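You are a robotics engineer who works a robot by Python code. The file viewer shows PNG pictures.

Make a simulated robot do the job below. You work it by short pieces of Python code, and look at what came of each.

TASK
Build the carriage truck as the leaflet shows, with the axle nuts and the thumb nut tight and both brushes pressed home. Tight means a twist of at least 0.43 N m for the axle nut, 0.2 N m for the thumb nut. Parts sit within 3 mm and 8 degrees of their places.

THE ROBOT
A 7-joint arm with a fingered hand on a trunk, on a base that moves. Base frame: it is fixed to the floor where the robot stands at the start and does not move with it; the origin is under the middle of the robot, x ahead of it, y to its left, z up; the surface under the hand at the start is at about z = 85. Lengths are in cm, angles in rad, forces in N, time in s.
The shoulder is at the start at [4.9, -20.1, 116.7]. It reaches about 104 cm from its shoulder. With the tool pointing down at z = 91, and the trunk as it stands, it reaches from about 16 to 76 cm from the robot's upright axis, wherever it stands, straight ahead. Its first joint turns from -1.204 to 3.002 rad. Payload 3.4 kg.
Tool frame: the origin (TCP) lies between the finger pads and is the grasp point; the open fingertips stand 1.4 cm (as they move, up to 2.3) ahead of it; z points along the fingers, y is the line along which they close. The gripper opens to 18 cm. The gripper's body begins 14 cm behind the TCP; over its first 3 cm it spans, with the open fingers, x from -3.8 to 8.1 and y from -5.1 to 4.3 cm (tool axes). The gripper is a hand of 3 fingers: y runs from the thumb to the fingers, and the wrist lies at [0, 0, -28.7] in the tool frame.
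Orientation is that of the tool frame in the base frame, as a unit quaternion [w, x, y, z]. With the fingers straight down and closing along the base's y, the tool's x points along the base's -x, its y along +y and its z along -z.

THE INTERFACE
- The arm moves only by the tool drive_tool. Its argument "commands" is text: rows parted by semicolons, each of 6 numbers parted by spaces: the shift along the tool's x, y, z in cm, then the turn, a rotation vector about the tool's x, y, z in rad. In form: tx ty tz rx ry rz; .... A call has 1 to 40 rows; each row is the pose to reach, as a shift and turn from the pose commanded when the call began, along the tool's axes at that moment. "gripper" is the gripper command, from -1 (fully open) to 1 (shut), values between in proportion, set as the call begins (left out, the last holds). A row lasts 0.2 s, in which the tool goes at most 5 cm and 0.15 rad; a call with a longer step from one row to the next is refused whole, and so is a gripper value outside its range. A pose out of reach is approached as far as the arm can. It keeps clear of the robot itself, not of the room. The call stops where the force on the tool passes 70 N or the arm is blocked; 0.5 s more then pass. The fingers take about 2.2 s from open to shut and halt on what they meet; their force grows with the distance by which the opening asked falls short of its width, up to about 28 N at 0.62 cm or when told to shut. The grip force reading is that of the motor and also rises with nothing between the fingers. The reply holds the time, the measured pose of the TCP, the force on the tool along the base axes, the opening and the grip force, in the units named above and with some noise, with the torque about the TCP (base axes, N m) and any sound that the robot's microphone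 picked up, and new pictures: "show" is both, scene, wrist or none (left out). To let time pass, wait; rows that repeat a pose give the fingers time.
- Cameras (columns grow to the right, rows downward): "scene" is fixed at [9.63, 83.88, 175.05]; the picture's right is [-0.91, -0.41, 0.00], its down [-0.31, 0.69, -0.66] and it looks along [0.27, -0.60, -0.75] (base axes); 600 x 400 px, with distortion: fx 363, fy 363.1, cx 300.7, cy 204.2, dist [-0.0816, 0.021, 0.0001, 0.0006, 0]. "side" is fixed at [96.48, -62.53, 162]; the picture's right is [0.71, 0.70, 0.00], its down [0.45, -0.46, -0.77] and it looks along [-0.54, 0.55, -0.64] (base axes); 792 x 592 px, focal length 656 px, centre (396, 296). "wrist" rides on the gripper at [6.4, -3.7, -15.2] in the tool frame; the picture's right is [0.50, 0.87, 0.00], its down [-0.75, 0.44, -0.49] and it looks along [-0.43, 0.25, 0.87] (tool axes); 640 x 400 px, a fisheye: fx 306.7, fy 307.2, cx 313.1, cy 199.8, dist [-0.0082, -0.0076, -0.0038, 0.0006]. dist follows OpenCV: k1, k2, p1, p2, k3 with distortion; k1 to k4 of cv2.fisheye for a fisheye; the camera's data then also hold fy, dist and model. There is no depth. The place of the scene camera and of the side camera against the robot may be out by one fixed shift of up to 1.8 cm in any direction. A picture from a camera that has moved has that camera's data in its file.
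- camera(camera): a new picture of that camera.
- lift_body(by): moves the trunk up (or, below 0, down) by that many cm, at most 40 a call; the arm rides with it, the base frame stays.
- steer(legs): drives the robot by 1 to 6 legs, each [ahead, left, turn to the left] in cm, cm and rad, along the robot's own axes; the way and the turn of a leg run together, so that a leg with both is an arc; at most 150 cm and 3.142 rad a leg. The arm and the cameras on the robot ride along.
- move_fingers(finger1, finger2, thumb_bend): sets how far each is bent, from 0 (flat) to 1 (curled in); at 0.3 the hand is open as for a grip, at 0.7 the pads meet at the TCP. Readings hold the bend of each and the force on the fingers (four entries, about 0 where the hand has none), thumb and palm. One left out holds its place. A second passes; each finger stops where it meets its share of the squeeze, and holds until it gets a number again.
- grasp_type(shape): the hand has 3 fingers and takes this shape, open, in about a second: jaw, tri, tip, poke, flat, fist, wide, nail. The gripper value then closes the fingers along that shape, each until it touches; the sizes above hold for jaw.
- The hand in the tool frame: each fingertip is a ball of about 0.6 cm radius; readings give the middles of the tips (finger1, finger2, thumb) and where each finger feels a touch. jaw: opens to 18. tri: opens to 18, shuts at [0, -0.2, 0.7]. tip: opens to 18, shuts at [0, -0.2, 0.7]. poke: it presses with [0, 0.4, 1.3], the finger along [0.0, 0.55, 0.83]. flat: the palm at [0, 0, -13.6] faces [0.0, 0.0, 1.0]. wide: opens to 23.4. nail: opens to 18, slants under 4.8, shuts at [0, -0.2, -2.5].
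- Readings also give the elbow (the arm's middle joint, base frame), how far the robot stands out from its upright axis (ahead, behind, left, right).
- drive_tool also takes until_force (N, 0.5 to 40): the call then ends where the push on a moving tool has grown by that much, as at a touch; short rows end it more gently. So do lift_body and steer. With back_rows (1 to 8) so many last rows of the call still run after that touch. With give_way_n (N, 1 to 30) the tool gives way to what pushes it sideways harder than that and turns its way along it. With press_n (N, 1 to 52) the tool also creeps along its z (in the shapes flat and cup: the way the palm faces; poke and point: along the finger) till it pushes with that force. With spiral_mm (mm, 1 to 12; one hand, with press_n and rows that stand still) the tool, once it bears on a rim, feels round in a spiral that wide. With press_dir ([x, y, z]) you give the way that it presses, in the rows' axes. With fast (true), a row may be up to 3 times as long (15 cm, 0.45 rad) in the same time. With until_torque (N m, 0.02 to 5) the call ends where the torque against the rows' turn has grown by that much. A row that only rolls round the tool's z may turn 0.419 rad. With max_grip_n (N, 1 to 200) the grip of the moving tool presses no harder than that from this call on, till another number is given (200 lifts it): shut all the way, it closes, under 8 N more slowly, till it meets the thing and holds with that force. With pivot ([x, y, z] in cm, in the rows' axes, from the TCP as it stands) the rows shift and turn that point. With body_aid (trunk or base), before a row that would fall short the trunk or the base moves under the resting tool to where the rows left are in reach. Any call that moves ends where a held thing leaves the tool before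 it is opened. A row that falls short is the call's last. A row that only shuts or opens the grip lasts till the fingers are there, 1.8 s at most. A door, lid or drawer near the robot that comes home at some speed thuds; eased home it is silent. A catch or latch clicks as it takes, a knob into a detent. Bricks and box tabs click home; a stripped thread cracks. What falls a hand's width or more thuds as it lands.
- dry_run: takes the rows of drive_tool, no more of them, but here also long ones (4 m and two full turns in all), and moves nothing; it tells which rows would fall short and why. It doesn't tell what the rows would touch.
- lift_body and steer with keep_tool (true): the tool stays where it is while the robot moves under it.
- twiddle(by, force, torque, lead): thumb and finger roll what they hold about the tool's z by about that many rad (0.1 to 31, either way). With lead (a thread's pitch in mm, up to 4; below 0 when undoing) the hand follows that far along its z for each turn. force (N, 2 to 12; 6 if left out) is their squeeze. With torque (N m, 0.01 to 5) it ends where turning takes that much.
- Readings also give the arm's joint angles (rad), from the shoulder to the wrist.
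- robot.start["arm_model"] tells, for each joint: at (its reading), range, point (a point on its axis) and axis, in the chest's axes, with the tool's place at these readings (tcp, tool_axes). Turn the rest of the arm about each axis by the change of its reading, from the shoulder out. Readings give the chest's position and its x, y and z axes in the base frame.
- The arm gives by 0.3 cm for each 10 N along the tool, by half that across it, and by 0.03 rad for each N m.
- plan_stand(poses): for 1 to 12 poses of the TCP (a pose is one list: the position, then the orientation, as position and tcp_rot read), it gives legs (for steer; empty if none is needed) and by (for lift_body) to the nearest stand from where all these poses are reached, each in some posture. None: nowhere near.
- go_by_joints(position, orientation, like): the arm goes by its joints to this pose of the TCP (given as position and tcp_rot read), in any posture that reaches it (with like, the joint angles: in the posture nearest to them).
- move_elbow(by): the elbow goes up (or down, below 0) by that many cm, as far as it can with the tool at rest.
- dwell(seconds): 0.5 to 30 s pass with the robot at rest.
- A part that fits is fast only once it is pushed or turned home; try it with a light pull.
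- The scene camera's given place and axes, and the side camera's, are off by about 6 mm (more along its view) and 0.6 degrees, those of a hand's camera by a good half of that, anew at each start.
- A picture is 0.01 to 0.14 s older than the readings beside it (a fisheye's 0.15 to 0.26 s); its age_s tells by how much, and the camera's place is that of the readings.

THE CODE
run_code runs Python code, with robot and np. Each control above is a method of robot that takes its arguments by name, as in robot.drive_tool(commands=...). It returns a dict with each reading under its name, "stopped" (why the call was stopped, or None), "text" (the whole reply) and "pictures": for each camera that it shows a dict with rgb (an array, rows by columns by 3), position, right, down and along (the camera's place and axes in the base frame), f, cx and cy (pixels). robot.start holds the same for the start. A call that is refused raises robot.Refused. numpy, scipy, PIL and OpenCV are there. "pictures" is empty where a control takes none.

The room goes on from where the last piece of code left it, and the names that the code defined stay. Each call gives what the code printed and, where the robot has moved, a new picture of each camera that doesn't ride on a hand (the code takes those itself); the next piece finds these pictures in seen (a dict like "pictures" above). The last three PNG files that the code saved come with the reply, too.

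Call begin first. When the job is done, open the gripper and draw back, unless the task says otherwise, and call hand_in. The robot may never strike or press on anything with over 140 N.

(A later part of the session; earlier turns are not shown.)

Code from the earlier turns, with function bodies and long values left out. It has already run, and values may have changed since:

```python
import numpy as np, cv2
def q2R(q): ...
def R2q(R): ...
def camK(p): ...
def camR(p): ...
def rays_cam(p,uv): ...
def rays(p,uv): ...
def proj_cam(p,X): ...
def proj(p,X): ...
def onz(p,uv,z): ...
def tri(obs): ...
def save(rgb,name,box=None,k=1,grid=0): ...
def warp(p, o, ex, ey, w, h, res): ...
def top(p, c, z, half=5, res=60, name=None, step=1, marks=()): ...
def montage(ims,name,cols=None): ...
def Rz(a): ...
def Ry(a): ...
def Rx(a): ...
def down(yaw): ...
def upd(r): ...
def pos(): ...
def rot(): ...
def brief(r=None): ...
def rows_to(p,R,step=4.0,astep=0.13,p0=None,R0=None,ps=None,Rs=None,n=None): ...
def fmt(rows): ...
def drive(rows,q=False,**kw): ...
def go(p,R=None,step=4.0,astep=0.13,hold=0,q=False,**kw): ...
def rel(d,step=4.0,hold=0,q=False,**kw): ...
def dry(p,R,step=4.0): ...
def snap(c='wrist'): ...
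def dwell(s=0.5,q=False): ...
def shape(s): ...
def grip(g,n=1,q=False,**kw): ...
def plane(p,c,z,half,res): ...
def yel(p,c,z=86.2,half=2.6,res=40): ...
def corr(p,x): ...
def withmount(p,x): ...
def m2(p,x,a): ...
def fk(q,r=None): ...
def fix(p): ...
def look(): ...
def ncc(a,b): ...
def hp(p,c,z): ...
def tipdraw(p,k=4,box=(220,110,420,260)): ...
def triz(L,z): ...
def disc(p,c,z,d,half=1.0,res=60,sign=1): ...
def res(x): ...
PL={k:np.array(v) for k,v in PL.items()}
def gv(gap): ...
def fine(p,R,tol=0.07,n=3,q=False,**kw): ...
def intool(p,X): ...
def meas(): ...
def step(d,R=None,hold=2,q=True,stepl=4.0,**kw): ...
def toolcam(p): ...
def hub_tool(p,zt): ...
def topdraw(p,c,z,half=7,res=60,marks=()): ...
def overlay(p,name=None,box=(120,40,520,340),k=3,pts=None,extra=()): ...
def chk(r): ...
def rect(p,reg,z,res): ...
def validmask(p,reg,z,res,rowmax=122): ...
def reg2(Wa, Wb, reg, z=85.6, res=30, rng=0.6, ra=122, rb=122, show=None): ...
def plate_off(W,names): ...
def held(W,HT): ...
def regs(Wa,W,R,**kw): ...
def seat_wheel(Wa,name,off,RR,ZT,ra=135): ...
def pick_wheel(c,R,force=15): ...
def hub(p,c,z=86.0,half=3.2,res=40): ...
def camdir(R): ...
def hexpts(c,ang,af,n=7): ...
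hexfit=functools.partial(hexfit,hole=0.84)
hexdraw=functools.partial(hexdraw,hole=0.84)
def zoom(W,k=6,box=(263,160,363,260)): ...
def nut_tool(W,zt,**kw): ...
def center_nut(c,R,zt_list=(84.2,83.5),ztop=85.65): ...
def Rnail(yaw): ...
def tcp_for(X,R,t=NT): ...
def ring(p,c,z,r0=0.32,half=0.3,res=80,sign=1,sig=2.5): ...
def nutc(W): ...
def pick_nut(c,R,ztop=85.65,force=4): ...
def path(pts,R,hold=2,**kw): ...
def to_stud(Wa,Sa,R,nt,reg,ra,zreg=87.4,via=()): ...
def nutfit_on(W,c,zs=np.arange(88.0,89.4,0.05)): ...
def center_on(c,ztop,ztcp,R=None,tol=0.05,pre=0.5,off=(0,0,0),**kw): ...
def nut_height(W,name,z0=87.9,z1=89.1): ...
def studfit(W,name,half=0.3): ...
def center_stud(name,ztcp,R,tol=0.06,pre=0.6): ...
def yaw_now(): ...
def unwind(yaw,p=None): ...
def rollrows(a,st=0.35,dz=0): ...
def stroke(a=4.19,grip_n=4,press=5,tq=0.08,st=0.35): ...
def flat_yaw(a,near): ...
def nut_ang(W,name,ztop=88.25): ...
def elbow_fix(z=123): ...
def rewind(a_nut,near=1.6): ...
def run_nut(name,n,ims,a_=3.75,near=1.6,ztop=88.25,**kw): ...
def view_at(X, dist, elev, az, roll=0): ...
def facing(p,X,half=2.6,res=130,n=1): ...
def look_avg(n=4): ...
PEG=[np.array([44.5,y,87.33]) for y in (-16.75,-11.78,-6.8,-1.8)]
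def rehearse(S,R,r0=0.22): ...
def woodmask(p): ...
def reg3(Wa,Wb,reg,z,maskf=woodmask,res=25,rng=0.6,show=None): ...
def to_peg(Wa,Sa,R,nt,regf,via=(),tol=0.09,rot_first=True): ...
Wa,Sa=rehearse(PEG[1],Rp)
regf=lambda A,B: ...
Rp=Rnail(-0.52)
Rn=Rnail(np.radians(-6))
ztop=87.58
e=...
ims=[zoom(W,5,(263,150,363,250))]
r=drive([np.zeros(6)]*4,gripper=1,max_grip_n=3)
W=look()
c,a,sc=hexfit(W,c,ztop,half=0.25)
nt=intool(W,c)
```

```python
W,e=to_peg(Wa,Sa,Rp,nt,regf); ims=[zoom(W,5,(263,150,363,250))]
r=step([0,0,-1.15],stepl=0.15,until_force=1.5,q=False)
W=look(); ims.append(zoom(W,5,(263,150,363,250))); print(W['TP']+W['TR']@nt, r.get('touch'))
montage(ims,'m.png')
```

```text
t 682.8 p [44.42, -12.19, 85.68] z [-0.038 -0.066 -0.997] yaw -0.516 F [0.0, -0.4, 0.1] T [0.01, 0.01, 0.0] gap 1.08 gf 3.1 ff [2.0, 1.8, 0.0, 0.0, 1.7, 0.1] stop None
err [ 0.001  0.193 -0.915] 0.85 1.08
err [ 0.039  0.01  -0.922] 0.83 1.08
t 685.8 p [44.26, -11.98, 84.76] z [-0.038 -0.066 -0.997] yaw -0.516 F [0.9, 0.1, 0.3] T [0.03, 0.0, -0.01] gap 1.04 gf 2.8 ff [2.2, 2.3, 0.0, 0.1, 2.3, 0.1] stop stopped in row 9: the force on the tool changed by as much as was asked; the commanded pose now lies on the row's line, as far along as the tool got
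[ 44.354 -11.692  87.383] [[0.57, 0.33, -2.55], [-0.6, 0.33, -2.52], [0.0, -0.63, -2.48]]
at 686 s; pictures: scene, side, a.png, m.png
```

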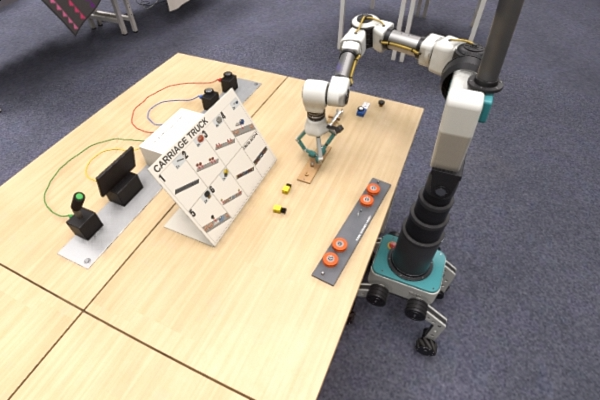

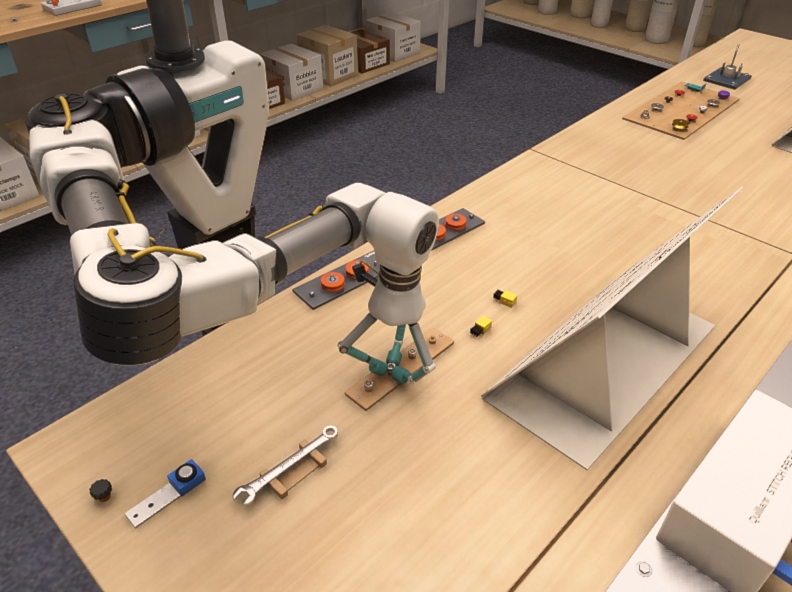

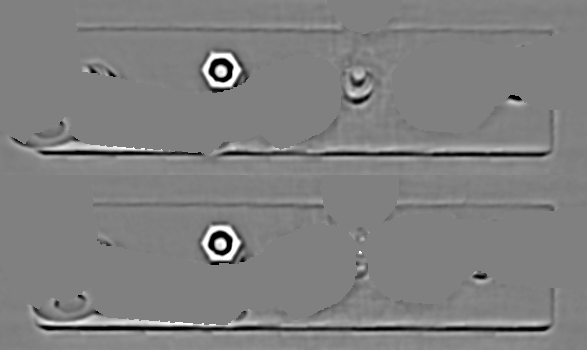

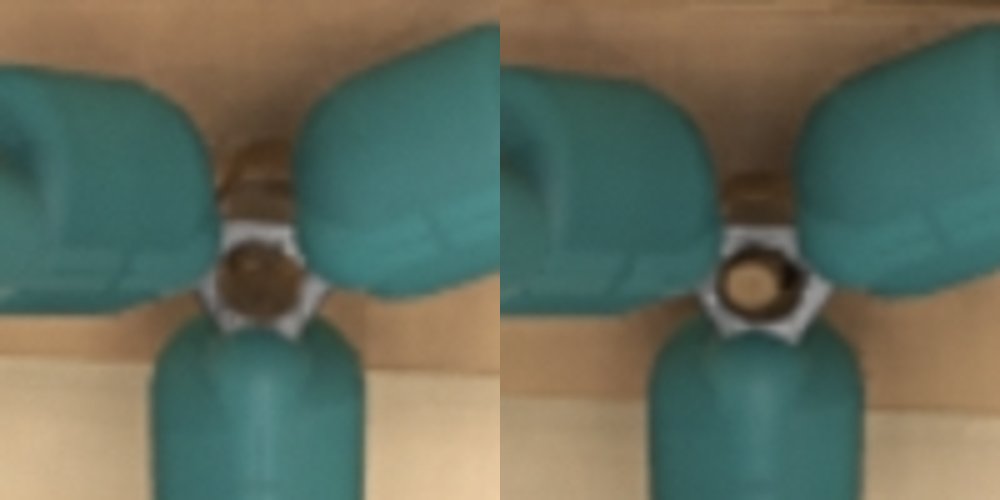

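```python
grip(0.73); step([0,0,4],stepl=1.5); go([46,-15,97],down(-0.52),q=True)
r=upd(robot.steer(legs=[[-19,0,0],[0,17,0]])); brief(r); print(r['robot x, y, heading'],r['elbow'])
shape('tip'); grip(0.6,q=True,max_grip_n=200); grip(0.72,q=True); elbow_fix()
# rehearse over S1
Rs=down(-0.63)
go(PL['S1']+[0,0,5],Rs,q=True); go(PL['S1']+[0,0,1.6],Rs,step=1,hold=2)
Wa=look_avg(3); Sa,sc=studfit(Wa,'S1'); print(Sa,sc)
overlay(Wa,'w.png',box=(60,0,580,330),k=2)
im0=top(Wa,Sa,Sa[2],half=1.2,res=170,marks=[(Sa[0],Sa[1],0.31)])
step([0,0,4]); go(PEG[2]+[0,0,6],down(-0.52),q=True); go(PEG[2]+[0,0,2.2],down(-0.52),hold=2)
W=look_avg(2); c,a,sc=hexfit(W,PEG[2],87.25); print(c,np.degrees(a),sc)
montage([im0,hexdraw(W,c,a)],'m.png')
```

```text
t 687.0 p [44.26, -11.99, 84.74] z [-0.038 -0.066 -0.997] yaw -0.516 F [-0.6, -0.9, 0.4] T [0.01, 0.0, -0.03] gap 2.44 gf 0.1 ff [0.0, 0.0, 0.0, 0.1, 0.0, 0.1] stop None
t 692.8 p [27.03, 0.53, 97.0] z [ 0.001  0.01  -1.   ] yaw -0.52 F [0.1, 0.1, 0.1] T [0.07, 0.06, 0.01] gap 2.44 gf 0.1 ff [0.0, 0.0, 0.0, 0.1, 0.0, 0.0] stop None
[-18.84, 2.32, 0.003] [20.11, -34.16, 126.16]
t 693.7 p [27.08, 1.18, 97.13] z [ 0.002  0.001 -1.   ] yaw -0.516 F [0.5, 0.0, -0.3] T [0.04, 0.01, 0.03] gap 17.75 gf 0.0 ff [0.1, 0.0, 0.0, 0.0, 0.0, 0.0] stop None
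t 701.7 p [21.27, -3.59, 90.21] z [ 0.004 -0.008 -1.   ] yaw -0.63 F [-0.2, -0.4, -0.4] T [0.0, 0.03, -0.01] gap 2.49 gf 0.1 ff [0.0, 0.0, 0.0, 0.0, 0.1, 0.0] stop None
[20.985 -3.565 88.7  ] 0.21645416845046883
t 705.6 p [44.28, -6.95, 89.63] z [-0.003  0.003 -1.   ] yaw -0.516 F [-0.4, 0.1, 0.2] T [0.01, 0.01, -0.01] gap 2.49 gf 0.0 ff [0.1, 0.0, 0.0, 0.1, 0.0, 0.0] stop None
[44.533 -6.767 87.25 ] 2.0 0.6180136735740346
at 706 s; pictures: scene, side, w.png, m.png
```

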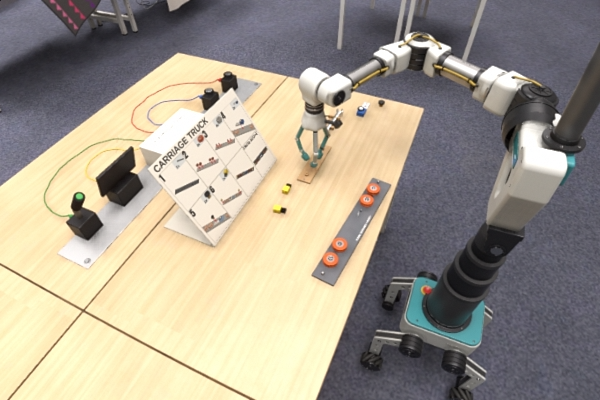

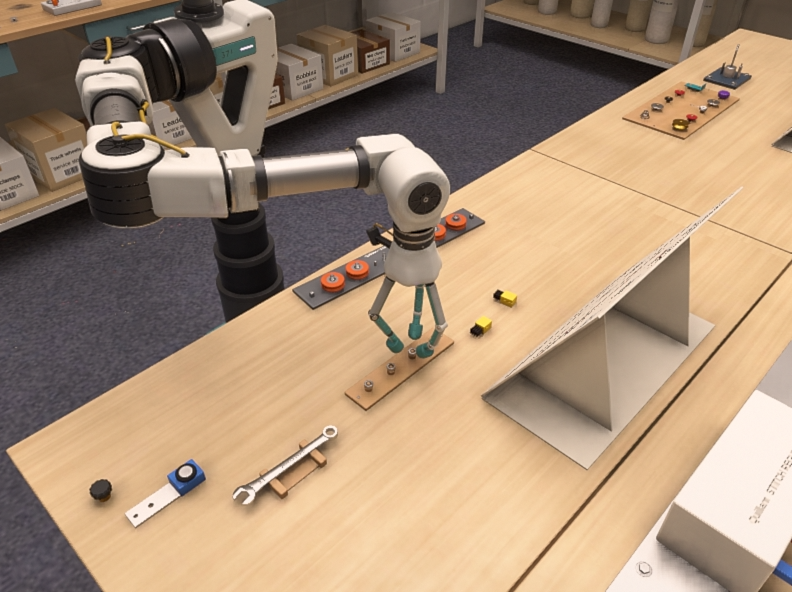

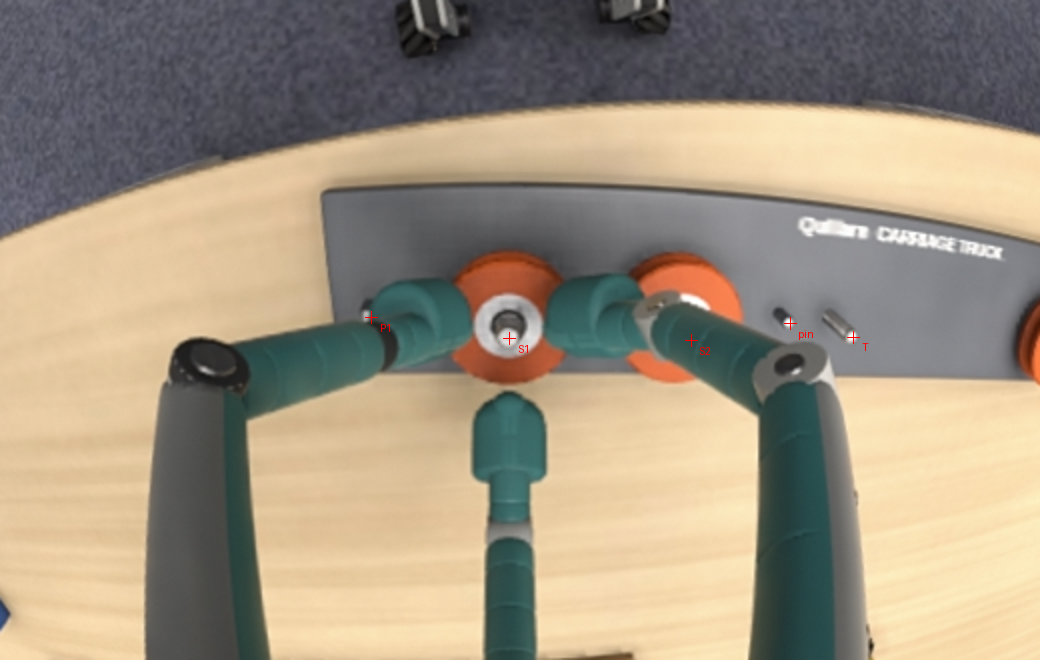

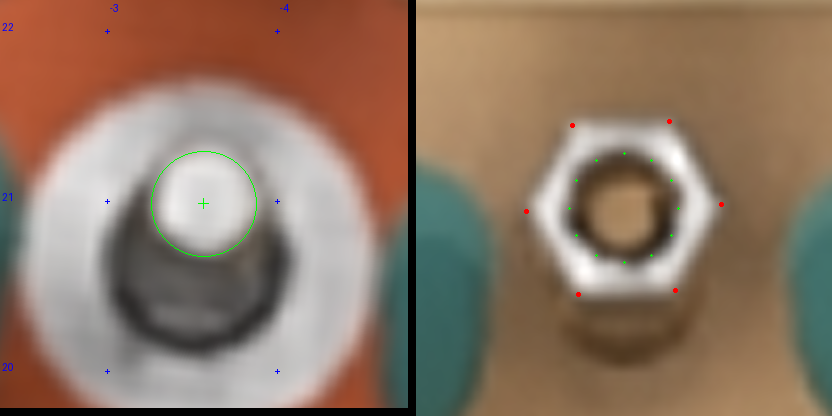

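```python
Sa=np.array([21.0,-3.575,88.7])
def pick_peg(c,R,force=4):
    W,c,a=center_on(c,87.25,87.72,R,tol=0.07,pre=0.7)
    zt=intool(W,c)[2]
    r=drive([np.zeros(6)]*4,gripper=1,max_grip_n=force); print(r['fingertips'],r.get('touch'))
    W=look(); nt,a,sc=nut_tool(W,zt); print(nt,np.degrees(a),sc); ims=[zoom(W,5,(263,130,363,230))]
    r=step([0,0,0.4],stepl=0.15,until_force=2.5,q=False); print(r.get('touch'))
    r=dwell(4); W=look(); print(nut_tool(W,zt),r.get('touch')); ims.append(zoom(W,5,(263,130,363,230)))
    return nt,ims
nt,ims=pick_peg(c,down(-0.51)); montage(ims,'m.png')
```

```text
centre [-0.123 -0.085  0.061] 2 0.58
 centre [0.025 0.033 0.121] 2 0.61
t 709.7 p [44.57, -6.74, 87.58] z [ 0.002  0.001 -1.   ] yaw -0.514 F [-0.9, 0.5, 0.3] T [-0.02, 0.03, 0.01] gap 0.9 gf 2.7 ff [3.5, 2.7, 0.0, 0.1, 3.2, 0.1] stop None
[[0.85, 0.45, 0.68], [-1.05, 0.57, 0.68], [0.01, -0.95, 0.74]] [[0.59, 0.31, 0.79], [-0.64, 0.28, 0.79], [0.01, -0.6, 0.8]]
[-0.067  0.083  0.35 ] 29.999999999999996 0.6576057325795734
t 711.1 p [44.55, -6.66, 87.96] z [ 0.002  0.001 -1.   ] yaw -0.514 F [-0.6, -0.3, 0.1] T [-0.03, -0.01, 0.0] gap 0.95 gf 3.1 ff [3.3, 2.5, 0.0, 0.1, 3.6, 0.0] stop None
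[[0.61, 0.26, 0.74], [-0.57, 0.28, 0.68], [-0.03, -0.58, 0.69]]
t 715.1 p [44.56, -6.66, 87.96] z [ 0.002  0.001 -1.   ] yaw -0.514 F [-1.0, -0.3, 0.0] T [0.01, 0.01, -0.01] gap 0.96 gf 2.4 ff [3.5, 2.5, 0.1, 0.1, 4.0, 0.1] stop None
(array([-0.083,  0.083,  0.35 ]), 0.5585053606381855, 0.629818800700517) [[0.6, 0.32, 0.69], [-0.62, 0.23, 0.63], [0.05, -0.59, 0.68]]
at 715 s; pictures: scene, side, m.png
```

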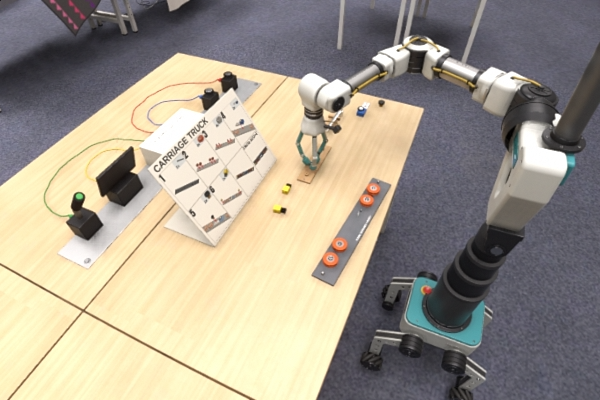

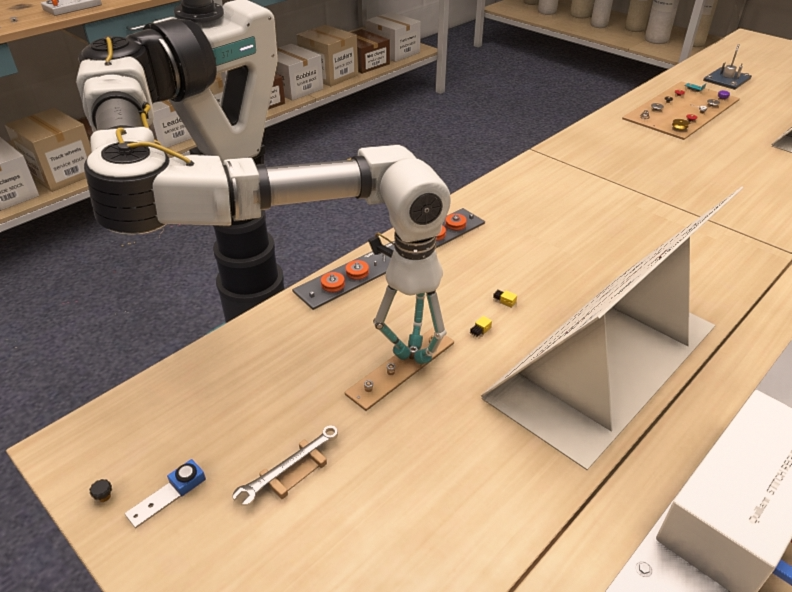

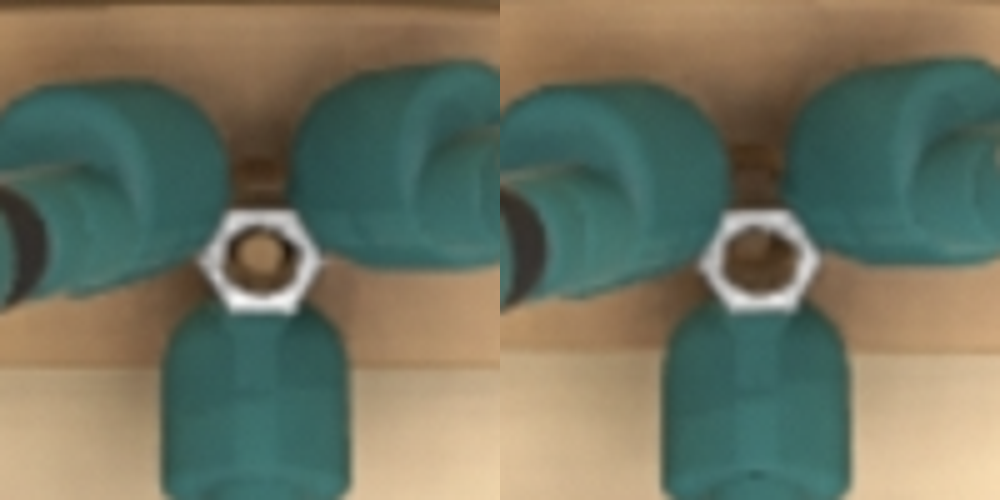

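```python
def nut_to_stud(Wa,Sa,R,nt,RR,ra=135,via=()):
    p0=pos(); hi=tcp_for(Sa+[0,0,1.8],R,nt); lo=tcp_for(Sa+[0,0,1.05],R,nt)
    chk(path([(p0+[0,0,1.2],0.4),*via,([hi[0]+7,hi[1],hi[2]],2.5),(hi,1.5),(lo,0.3)],R))
    for it in range(4):
        W=look(); dd=regs(Wa,W,RR,rng=0.4,ra=ra,rb=ra)
        nt2,a,sc2=nut_tool(W,nt[2],angs=np.radians([26,30,34]))
        if np.linalg.norm(nt2-nt)>0.15: print('nut moved?',nt2); nt2=nt
        e=Sa+dd-(W['TP']+W['TR']@nt2); print('err',e,nt2,round(sc2,2))
        if np.hypot(*e[:2])<0.06: break
        e[2]=0; chk(step(e*0.85,hold=1))
    ims=[zoom(W,5,(263,130,363,230))]
    r=step([0,0,-1.2],stepl=0.1,until_force=1.5,q=False)
    W=look(); ims.append(zoom(W,5,(263,130,363,230))); print('nut top',W['TP']+W['TR']@nt,r.get('touch'))
    return ims
ims=nut_to_stud(Wa,Sa,Rs,nt,[(15,19.5,-11.7,-7.5),(18,22,6.5,12.5)]); montage(ims,'m.png')
```

```text
t 719.4 p [20.95, -3.61, 90.22] z [-0.002  0.001 -1.   ] yaw -0.626 F [0.5, -0.6, -0.3] T [0.03, 0.0, -0.02] gap 1.03 gf 3.3 ff [3.4, 2.7, 0.1, 0.0, 2.9, 0.1] stop None
    [([0.09, 0.119], 0.98), ([0.066, 0.088], 0.98)]
err [-0.038  0.156 -1.173] [-0.15   0.083  0.35 ] 0.7
    [([0.02, 0.029], 0.98), ([0.034, 0.037], 0.98)]
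err [ 0.003  0.102 -1.154] [-0.117  0.067  0.35 ] 0.7
    [([0.107, 0.034], 0.99), ([0.064, 0.054], 0.98)]
err [ 0.047 -0.015 -1.097] [-0.117  0.067  0.35 ] 0.68
t 723.5 p [20.88, -3.45, 89.29] z [-0.002  0.001 -1.   ] yaw -0.626 F [-0.1, -1.4, 1.1] T [-0.03, 0.02, 0.03] gap 0.91 gf 3.2 ff [2.9, 2.6, 0.0, 0.0, 3.3, 0.0] stop stopped in row 11: the force on the tool changed by as much as was asked; the commanded pose now lies on the row's line, as far along as the tool got
nut top [21.054 -3.441 88.939] [[0.4, 0.29, 0.77], [-0.59, 0.35, 0.88], [-0.01, -0.57, 0.71]]
at 723 s; pictures: scene, side, m.png
```

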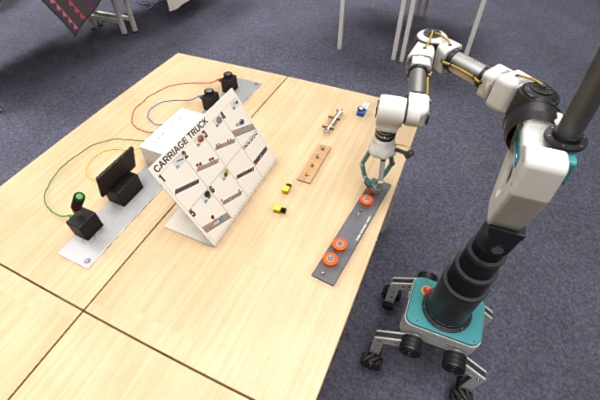

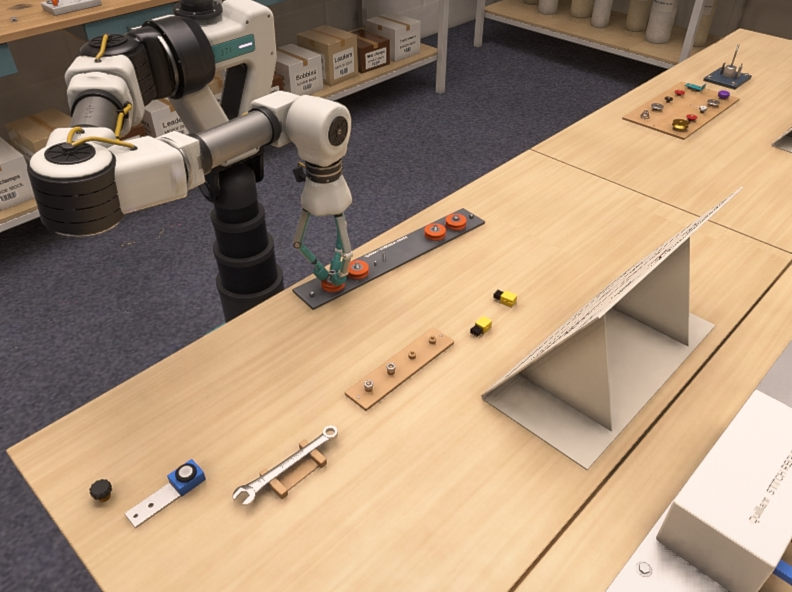

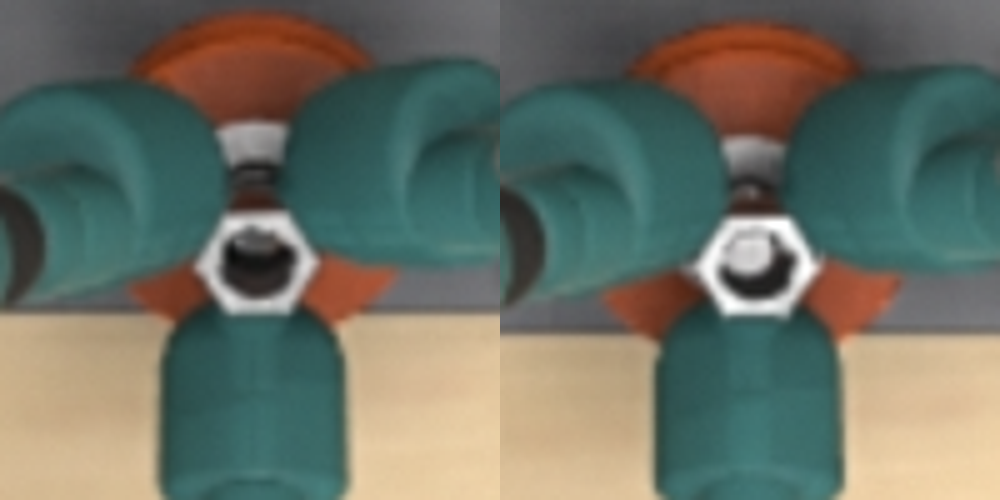

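```python
step([0,-0.1,-0.05]); grip(0.72)
W=look_avg(2); c,sc=studfit(W,'S1'); X,a,s_=hexfit(W,c,88.85,half=0.15); print(c,X,np.degrees(a),intool(W,c))
ims=[zoom(W,5,(263,130,363,230))]
W,c=center_stud('S1',89.22,rot(),pre=0)
r=upd(robot.twiddle(by=12.6,force=5,lead=1.25,torque=0.1)); print(r['text'])
r=grip(0.72,q=True); W=look(); ims.append(zoom(W,5,(263,130,363,230))); montage(ims,'m.png')
```

```text
t 725.8 p [20.82, -3.49, 89.27] z [-0.002  0.001 -1.   ] yaw -0.626 F [1.2, 0.1, 0.8] T [0.01, 0.0, 0.0] gap 2.57 gf 0.1 ff [0.0, 0.0, 0.0, 0.0, 0.0, 0.0] stop None
[20.922 -3.515 88.7  ] [20.822 -3.482 88.85 ] 54.0 [-0.086  0.018  0.51 ]
 centre [ 0.028 -0.027 -0.005] 0.21
time: 774.1
position: [21.06, -3.58, 88.96]
tcp_rot: [-0.002, 0.325, 0.946, -0.001]
wrist_force: [0.1, 0.4, 1.3]
mean force: [-0.19, 0.88, 0.73]
wrist_torque: [0.03, 0.0, 0.0]
finger_gap: 1.61
finger_force: 0.0
shape: tip
bend: [0.67, 0.67, 0.66]
finger forces: [1.6, 0.4, 0.0, 0.0, 0.2, 0.0]
fingertips: [[1.07, 0.58, 0.67], [-1.04, 0.64, 0.69], [-0.01, -1.25, 0.62]]
touch: [[0.75, 0.52, 1.1], [-0.65, 0.39, 0.7], -]
joint angles: [1.274, 0.668, -1.307, 2.423, 1.414, -1.806, 0.796]
elbow: [15.78, -39.01, 110.06]
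trunk travel left (down, up): [-31.4, 22.9]
robot x, y, heading: [-18.77, 2.07, 0.009]
stands out: [46.3, 28.5, 26.3, 49.4]
chest position: [-16.5, 1.97, 120.72]
chest axes: [[0.998, 0.0067, -0.0633], [-0.0065, 1.0, 0.0033], [0.0633, -0.0029, 0.998]]
fingers rolled: 12.601
strokes: 6
at 775 s; pictures: scene, side, m.png
```

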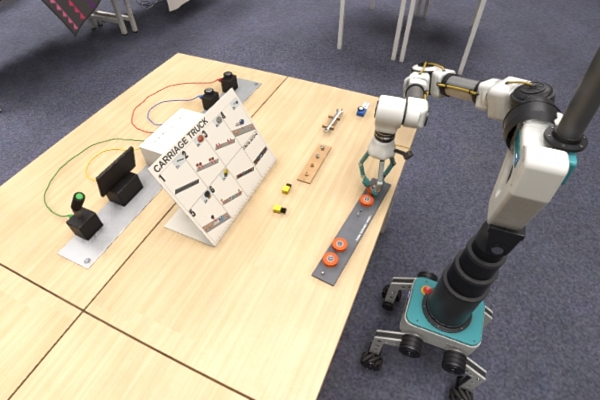

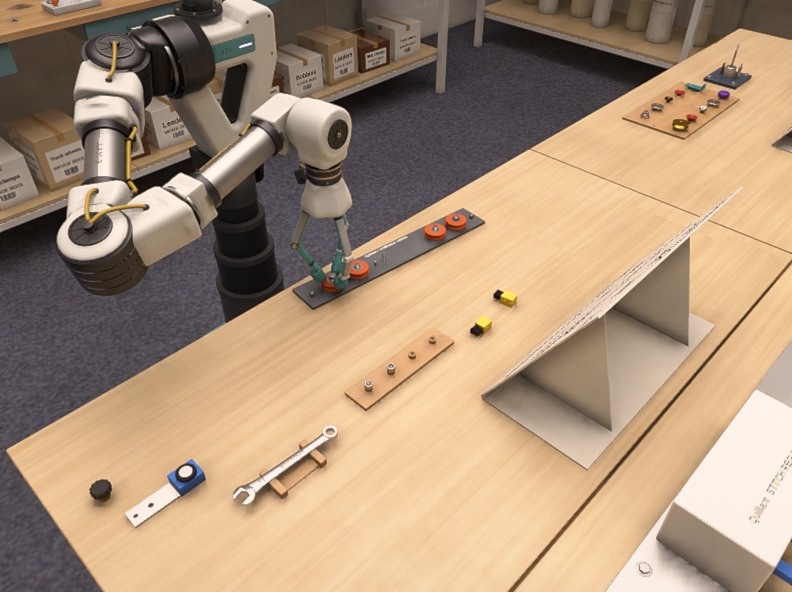

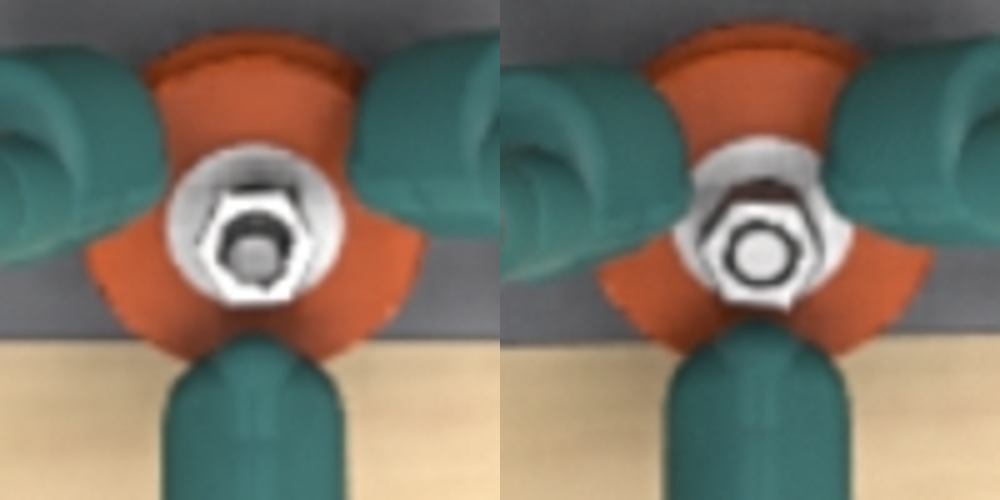

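```python
def nut_state(W,name,ztop):
    c,sc=studfit(W,name)
    X,a,s_=hexfit(W,c,ztop,half=0.2,wh=0.3,af=1.28)
    v=(c-W['position']); t=v[:2]/-v[2]
    return c,ztop+(X-c)[:2]@t/(t@t),a,X
def tw(name,by,ztcp,ztop,ims,force=6,torque=0.08,near=-0.3):
    r=grip(0.7,q=True); step([0,0,0.4]); elbow_fix(124)
    W=look(); c,z,a,X=nut_state(W,name,ztop); yw=rewind(a,near)
    W,c=center_stud(name,ztcp,down(yw),pre=0); c,z0,a0,X=nut_state(W,name,ztop)
    r=upd(robot.twiddle(by=by,force=force,lead=1.25,torque=torque)); rolled=r['fingers rolled']
    print('rolled',rolled,r['strokes'],r['stopped'],r['position'],r['elbow'],r.get('heard'),r['text'].split('\n')[-1])
    grip(0.7,q=True); step([0,0,0.3]); W=look(); c,z,a,X=nut_state(W,name,ztop)
    lag=(np.degrees(a-a0+rolled)+30)%60-30
    print('== top',round(z0,2),'->',round(z,2),'angle',round(np.degrees(a0)),round(np.degrees(a)),'lag',round(lag))
    ims.append(hexdraw(W,X,a,half=1.5,res=140)); return r
ims=[]; tw('S1',6.8,89.12,88.6,ims); montage(ims,'m.png')
```

```text
centre [ 0.142 -0.018 -0.077] 0.29
 centre [-0.033  0.038  0.026] 0.3
rolled 6.807 4 None [21.13, -3.63, 88.97] [16.59, -39.61, 113.76] None strokes: 4
== top 88.67 -> 88.63 angle 48 26 lag 8
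at 811 s; pictures: scene, side, m.png
```

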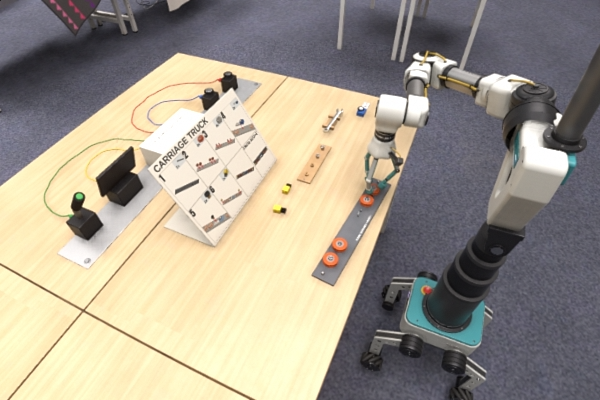

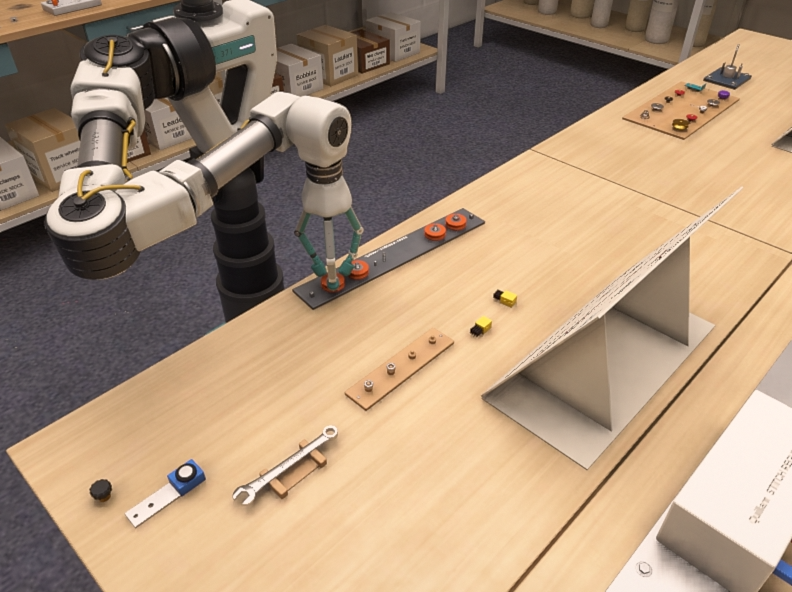

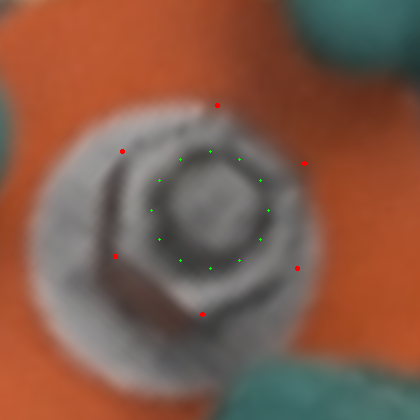

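```python
ims=[]; r=tw('S1',6.8,89.05,88.5,ims)
if not r['stopped']: r=tw('S1',3.6,89.0,88.4,ims)
montage(ims,'m.png')
```

```text
centre [-0.054 -0.112 -0.002] 0.29
 centre [ 0.057 -0.056  0.008] 0.28
 centre [ 0.057 -0.043  0.001] 0.29
 centre [0.034 0.098 0.132] 0.28
rolled 6.807 4 None [21.16, -3.58, 89.0] [16.79, -39.58, 114.23] None strokes: 4
== top 88.66 -> 88.45 angle 26 8 lag 12
 centre [-0.034  0.078 -0.007] 0.24
 centre [-0.016  0.044  0.079] 0.24
rolled 3.595 3 None [21.26, -3.58, 89.34] [17.32, -39.48, 116.93] None strokes: 3
== top 88.61 -> 88.54 angle 4 20 lag -18
at 875 s; pictures: scene, side, m.png
```

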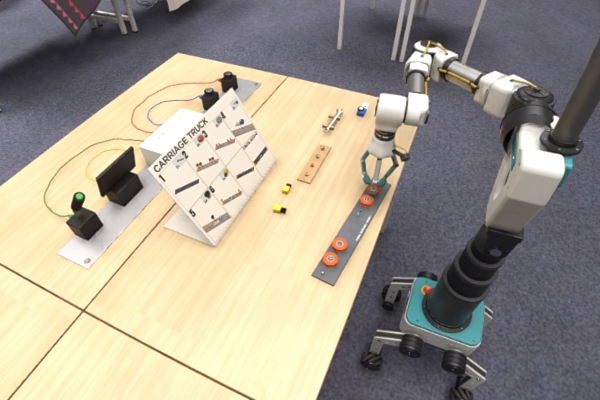

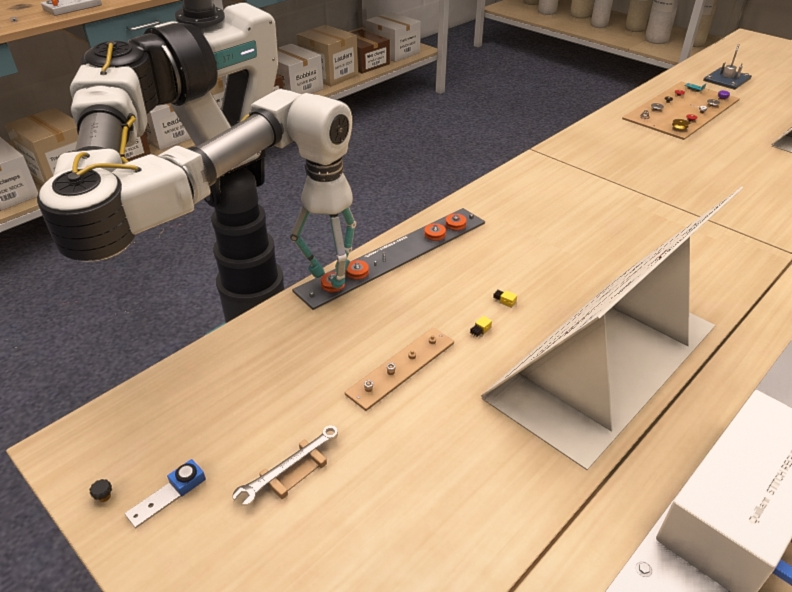

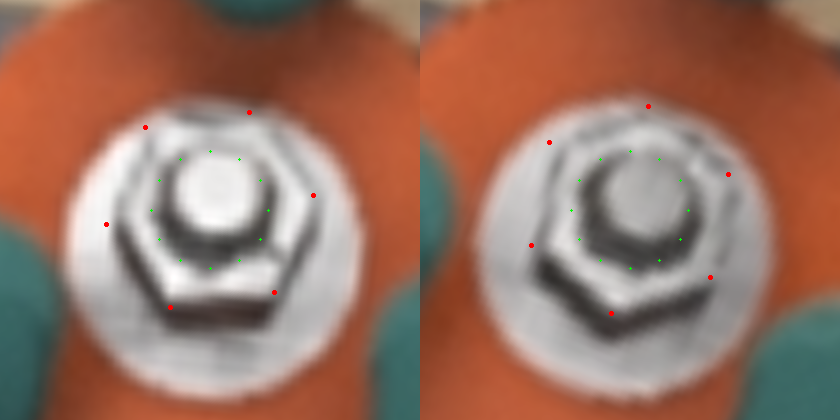

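```python
def test_stroke(name,ims,a_=0.55,near=-0.3,grip_n=5,press=6):
    W=look(); c,z,a,X=nut_state(W,name,88.35); yw=rewind(a,near)
    W,c=center_stud(name,89.15,down(yw),pre=0); W=look_avg(2); c,z0,a0,X=nut_state(W,name,88.35); ims.append(hexdraw(W,X,a0,half=1.5,res=140))
    r=stroke(a_,grip_n=grip_n,press=press,st=0.12)
    W=look_avg(2); c,z,a,X=nut_state(W,name,88.35); ims.append(hexdraw(W,X,a,half=1.5,res=140))
    print('angle',round(np.degrees(a0)),round(np.degrees(a)))
ims=[]; test_stroke('S1',ims); montage(ims,'m.png')
```

```text
centre [ 0.001 -0.05  -0.171] 0.23
stroke: gap 2.21 1.97 z 88.76 turned 0.55 F [5.3, 1.0, 4.7] T [0.03, -0.07, -0.01] [1.5, 10.3, 0.1, 0.0, 1.3, 0.0] None
angle 20 20
at 885 s; pictures: scene, side, m.png
```

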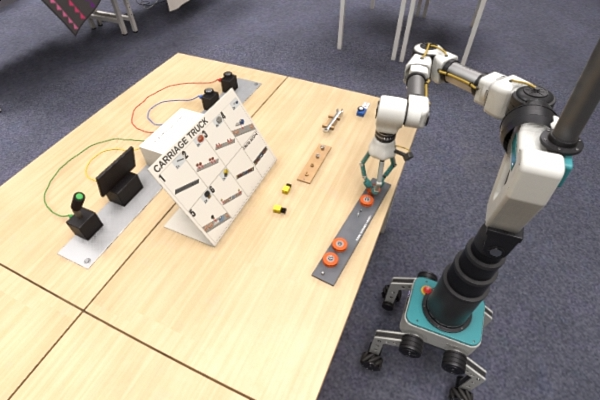

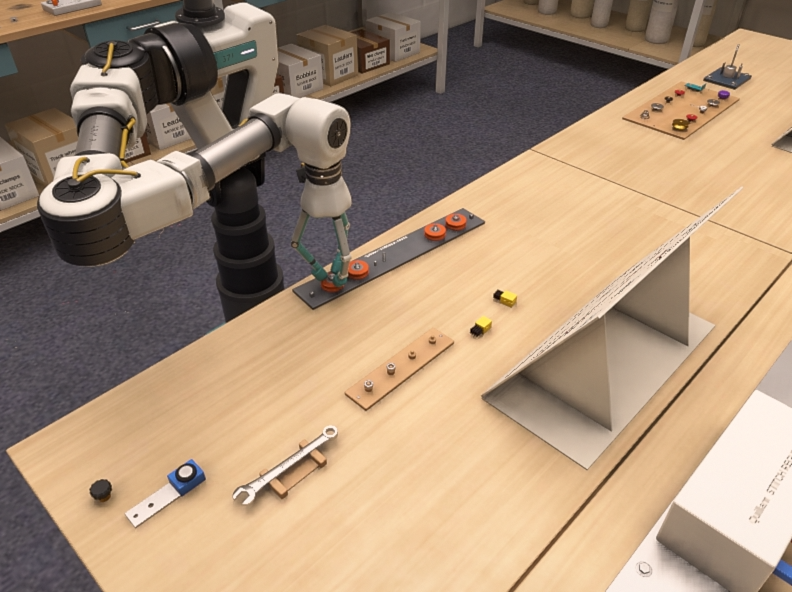

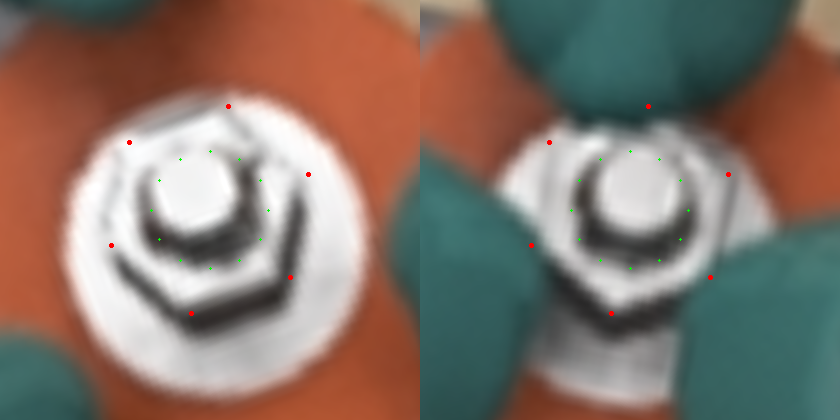

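```python
def test_stroke(name,ims,a_=0.5,near=-0.3,grip_n=5,press=4):
    grip(0.6,q=True); step([0,0,0.3]); grip(0.72,q=True)
    W=look(); c,z,a,X=nut_state(W,name,88.35); yw=rewind(a,near)
    W,c=center_stud(name,89.15,down(yw),pre=0); W=look_avg(2); c,z0,a0,X=nut_state(W,name,88.35); ims.append(hexdraw(W,X,a0,half=1.5,res=140))
    step([0,0,-0.6],stepl=0.06,until_force=1.2); step([0,0,0.06])
    r=drive([np.zeros(6)]*6,gripper=1,max_grip_n=grip_n); print(r.get('touch'))
    r=drive(rollrows(a_,0.1),press_n=press,until_torque=0.1); print(r.get('touch'))
    grip(0.68,q=True); step([0,0,0.4])
    W=look_avg(2); c,z,a,X=nut_state(W,name,88.35); ims.append(hexdraw(W,X,a,half=1.5,res=140))
    print('angle',round(np.degrees(a0)),round(np.degrees(a)))
ims=[]; test_stroke('S1',ims); montage(ims,'m.png')
```

```text
centre [ 0.038 -0.012  0.002] 0.23
t 894.1 p [21.1, -3.49, 89.04] z [ 0.008  0.001 -1.   ] yaw -0.204 F [2.3, 3.5, -0.5] T [0.04, -0.04, -0.05] gap 1.55 gf 4.9 ff [3.6, 5.2, 0.0, 0.0, 0.3, 0.0] stop None
[[0.49, 0.32, 0.76], [-0.74, 0.27, 0.78], [-0.01, -0.58, 0.8]]
t 895.8 p [21.09, -3.56, 88.91] z [ 0.006 -0.    -1.   ] yaw -0.7 F [1.5, 4.5, 4.8] T [0.05, -0.04, 0.06] gap 1.53 gf 5.5 ff [5.4, 10.2, 0.0, 0.0, 0.9, 0.1] stop None
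[[0.59, 0.28, 0.74], [-0.77, 0.53, 0.91], [0.0, -0.67, 0.85]]
angle 18 16
at 899 s; pictures: scene, side, m.png
```

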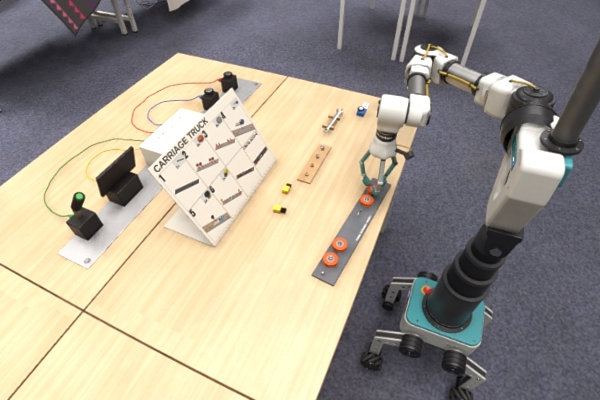

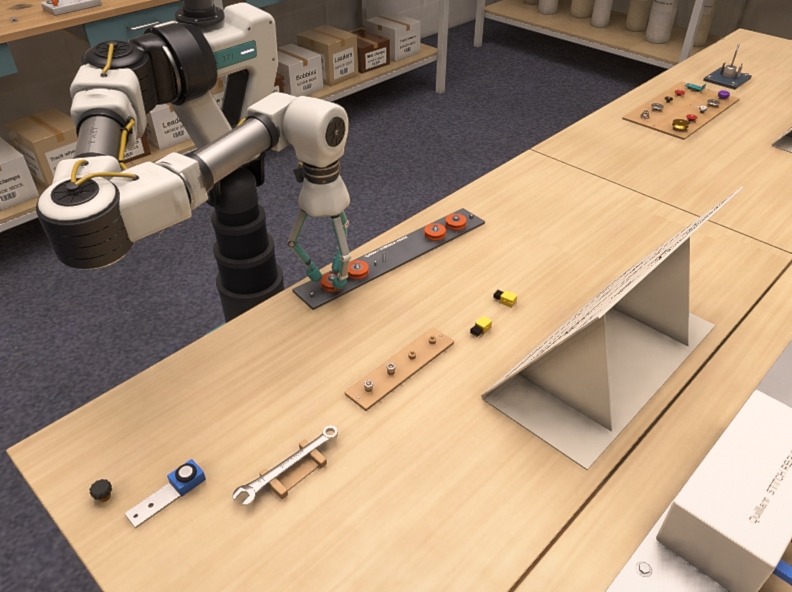

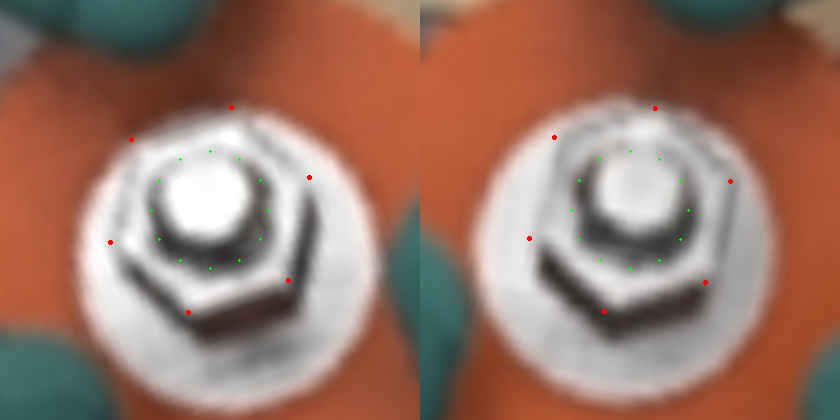

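```python
def rehearse_stud(name,R):
    go(PL[name]+[0,0,5],R,q=True,gripper=0.72); go(PL[name]+[0,0,1.6],R,step=1,hold=2)
    Wa=look_avg(3); Sa,sc=studfit(Wa,name); print(Sa,sc)
    overlay(Wa,'w.png',box=(60,0,580,330),k=2)
    return Wa,Sa,top(Wa,Sa,Sa[2],half=1.2,res=170,marks=[(Sa[0],Sa[1],0.31)])
step([0,0,4]); elbow_fix(124)
Wa,Sa,im0=rehearse_stud('S2',Rs)
step([0,0,4]); go(PEG[1]+[0,0,6],down(-0.52),q=True); go(PEG[1]+[0,0,2.2],down(-0.52),hold=2)
W=look_avg(2); c,a,sc=hexfit(W,PEG[1],87.25); print(c,np.degrees(a),sc)
im1=hexdraw(W,c,a)
nt,ims=pick_peg(c,down(flat_yaw(a,-0.52))); montage([im0,im1]+ims,'m.png')
```

```text
t 903.1 p [21.48, 2.24, 90.3] z [ 0.004 -0.001 -1.   ] yaw -0.635 F [0.1, -0.1, 0.0] T [0.0, 0.02, 0.0] gap 2.48 gf 0.0 ff [0.1, 0.0, 0.1, 0.1, 0.0, 0.0] stop None
[21.562  2.213 88.7  ] 0.2293751258544371
t 907.3 p [44.62, -11.82, 89.78] z [ 0.001 -0.004 -1.   ] yaw -0.526 F [-0.4, 0.0, -0.7] T [0.02, -0.03, -0.02] gap 2.48 gf 0.1 ff [0.0, 0.0, 0.0, 0.0, 0.0, 0.1] stop None
[ 44.483 -11.697  87.25 ] 0.0 0.6341849166123891
 centre [-0.066  0.061  0.032] 58 0.61
 centre [-0.082  0.043  0.052] 2 0.61
 centre [-0.019 -0.001  0.107] 58 0.62
t 912.1 p [44.53, -11.58, 87.61] z [-0.002 -0.001 -1.   ] yaw -0.526 F [-0.7, 0.6, -0.2] T [0.01, -0.01, 0.01] gap 1.04 gf 4.0 ff [3.1, 3.3, 0.0, 0.0, 3.6, 0.1] stop None
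[[1.04, 0.58, 0.71], [-1.01, 0.63, 0.71], [-0.03, -1.04, 0.77]] [[0.64, 0.37, 0.65], [-0.65, 0.47, 0.72], [0.06, -0.62, 0.71]]
[-0.05   0.117  0.363] 29.999999999999996 0.6506168459616126
t 913.3 p [44.53, -11.7, 88.04] z [-0.002 -0.001 -1.   ] yaw -0.526 F [-1.0, 0.6, 0.1] T [-0.01, 0.0, -0.03] gap 1.04 gf 4.4 ff [3.5, 3.3, 0.0, 0.0, 3.3, 0.0] stop None
[[0.59, 0.41, 0.75], [-0.52, 0.44, 0.7], [-0.04, -0.62, 0.63]]
t 917.3 p [44.53, -11.71, 88.04] z [-0.002 -0.001 -1.   ] yaw -0.526 F [-0.2, 0.3, -0.3] T [0.0, 0.01, -0.03] gap 1.04 gf 4.1 ff [3.4, 3.6, 0.1, 0.1, 3.5, 0.1] stop None
(array([-0.033,  0.05 ,  0.363]), 0.5585053606381855, 0.6492254582087866) [[0.55, 0.32, 0.71], [-0.55, 0.37, 0.69], [0.01, -0.54, 0.73]]
at 917 s; pictures: scene, side, w.png, m.png
```

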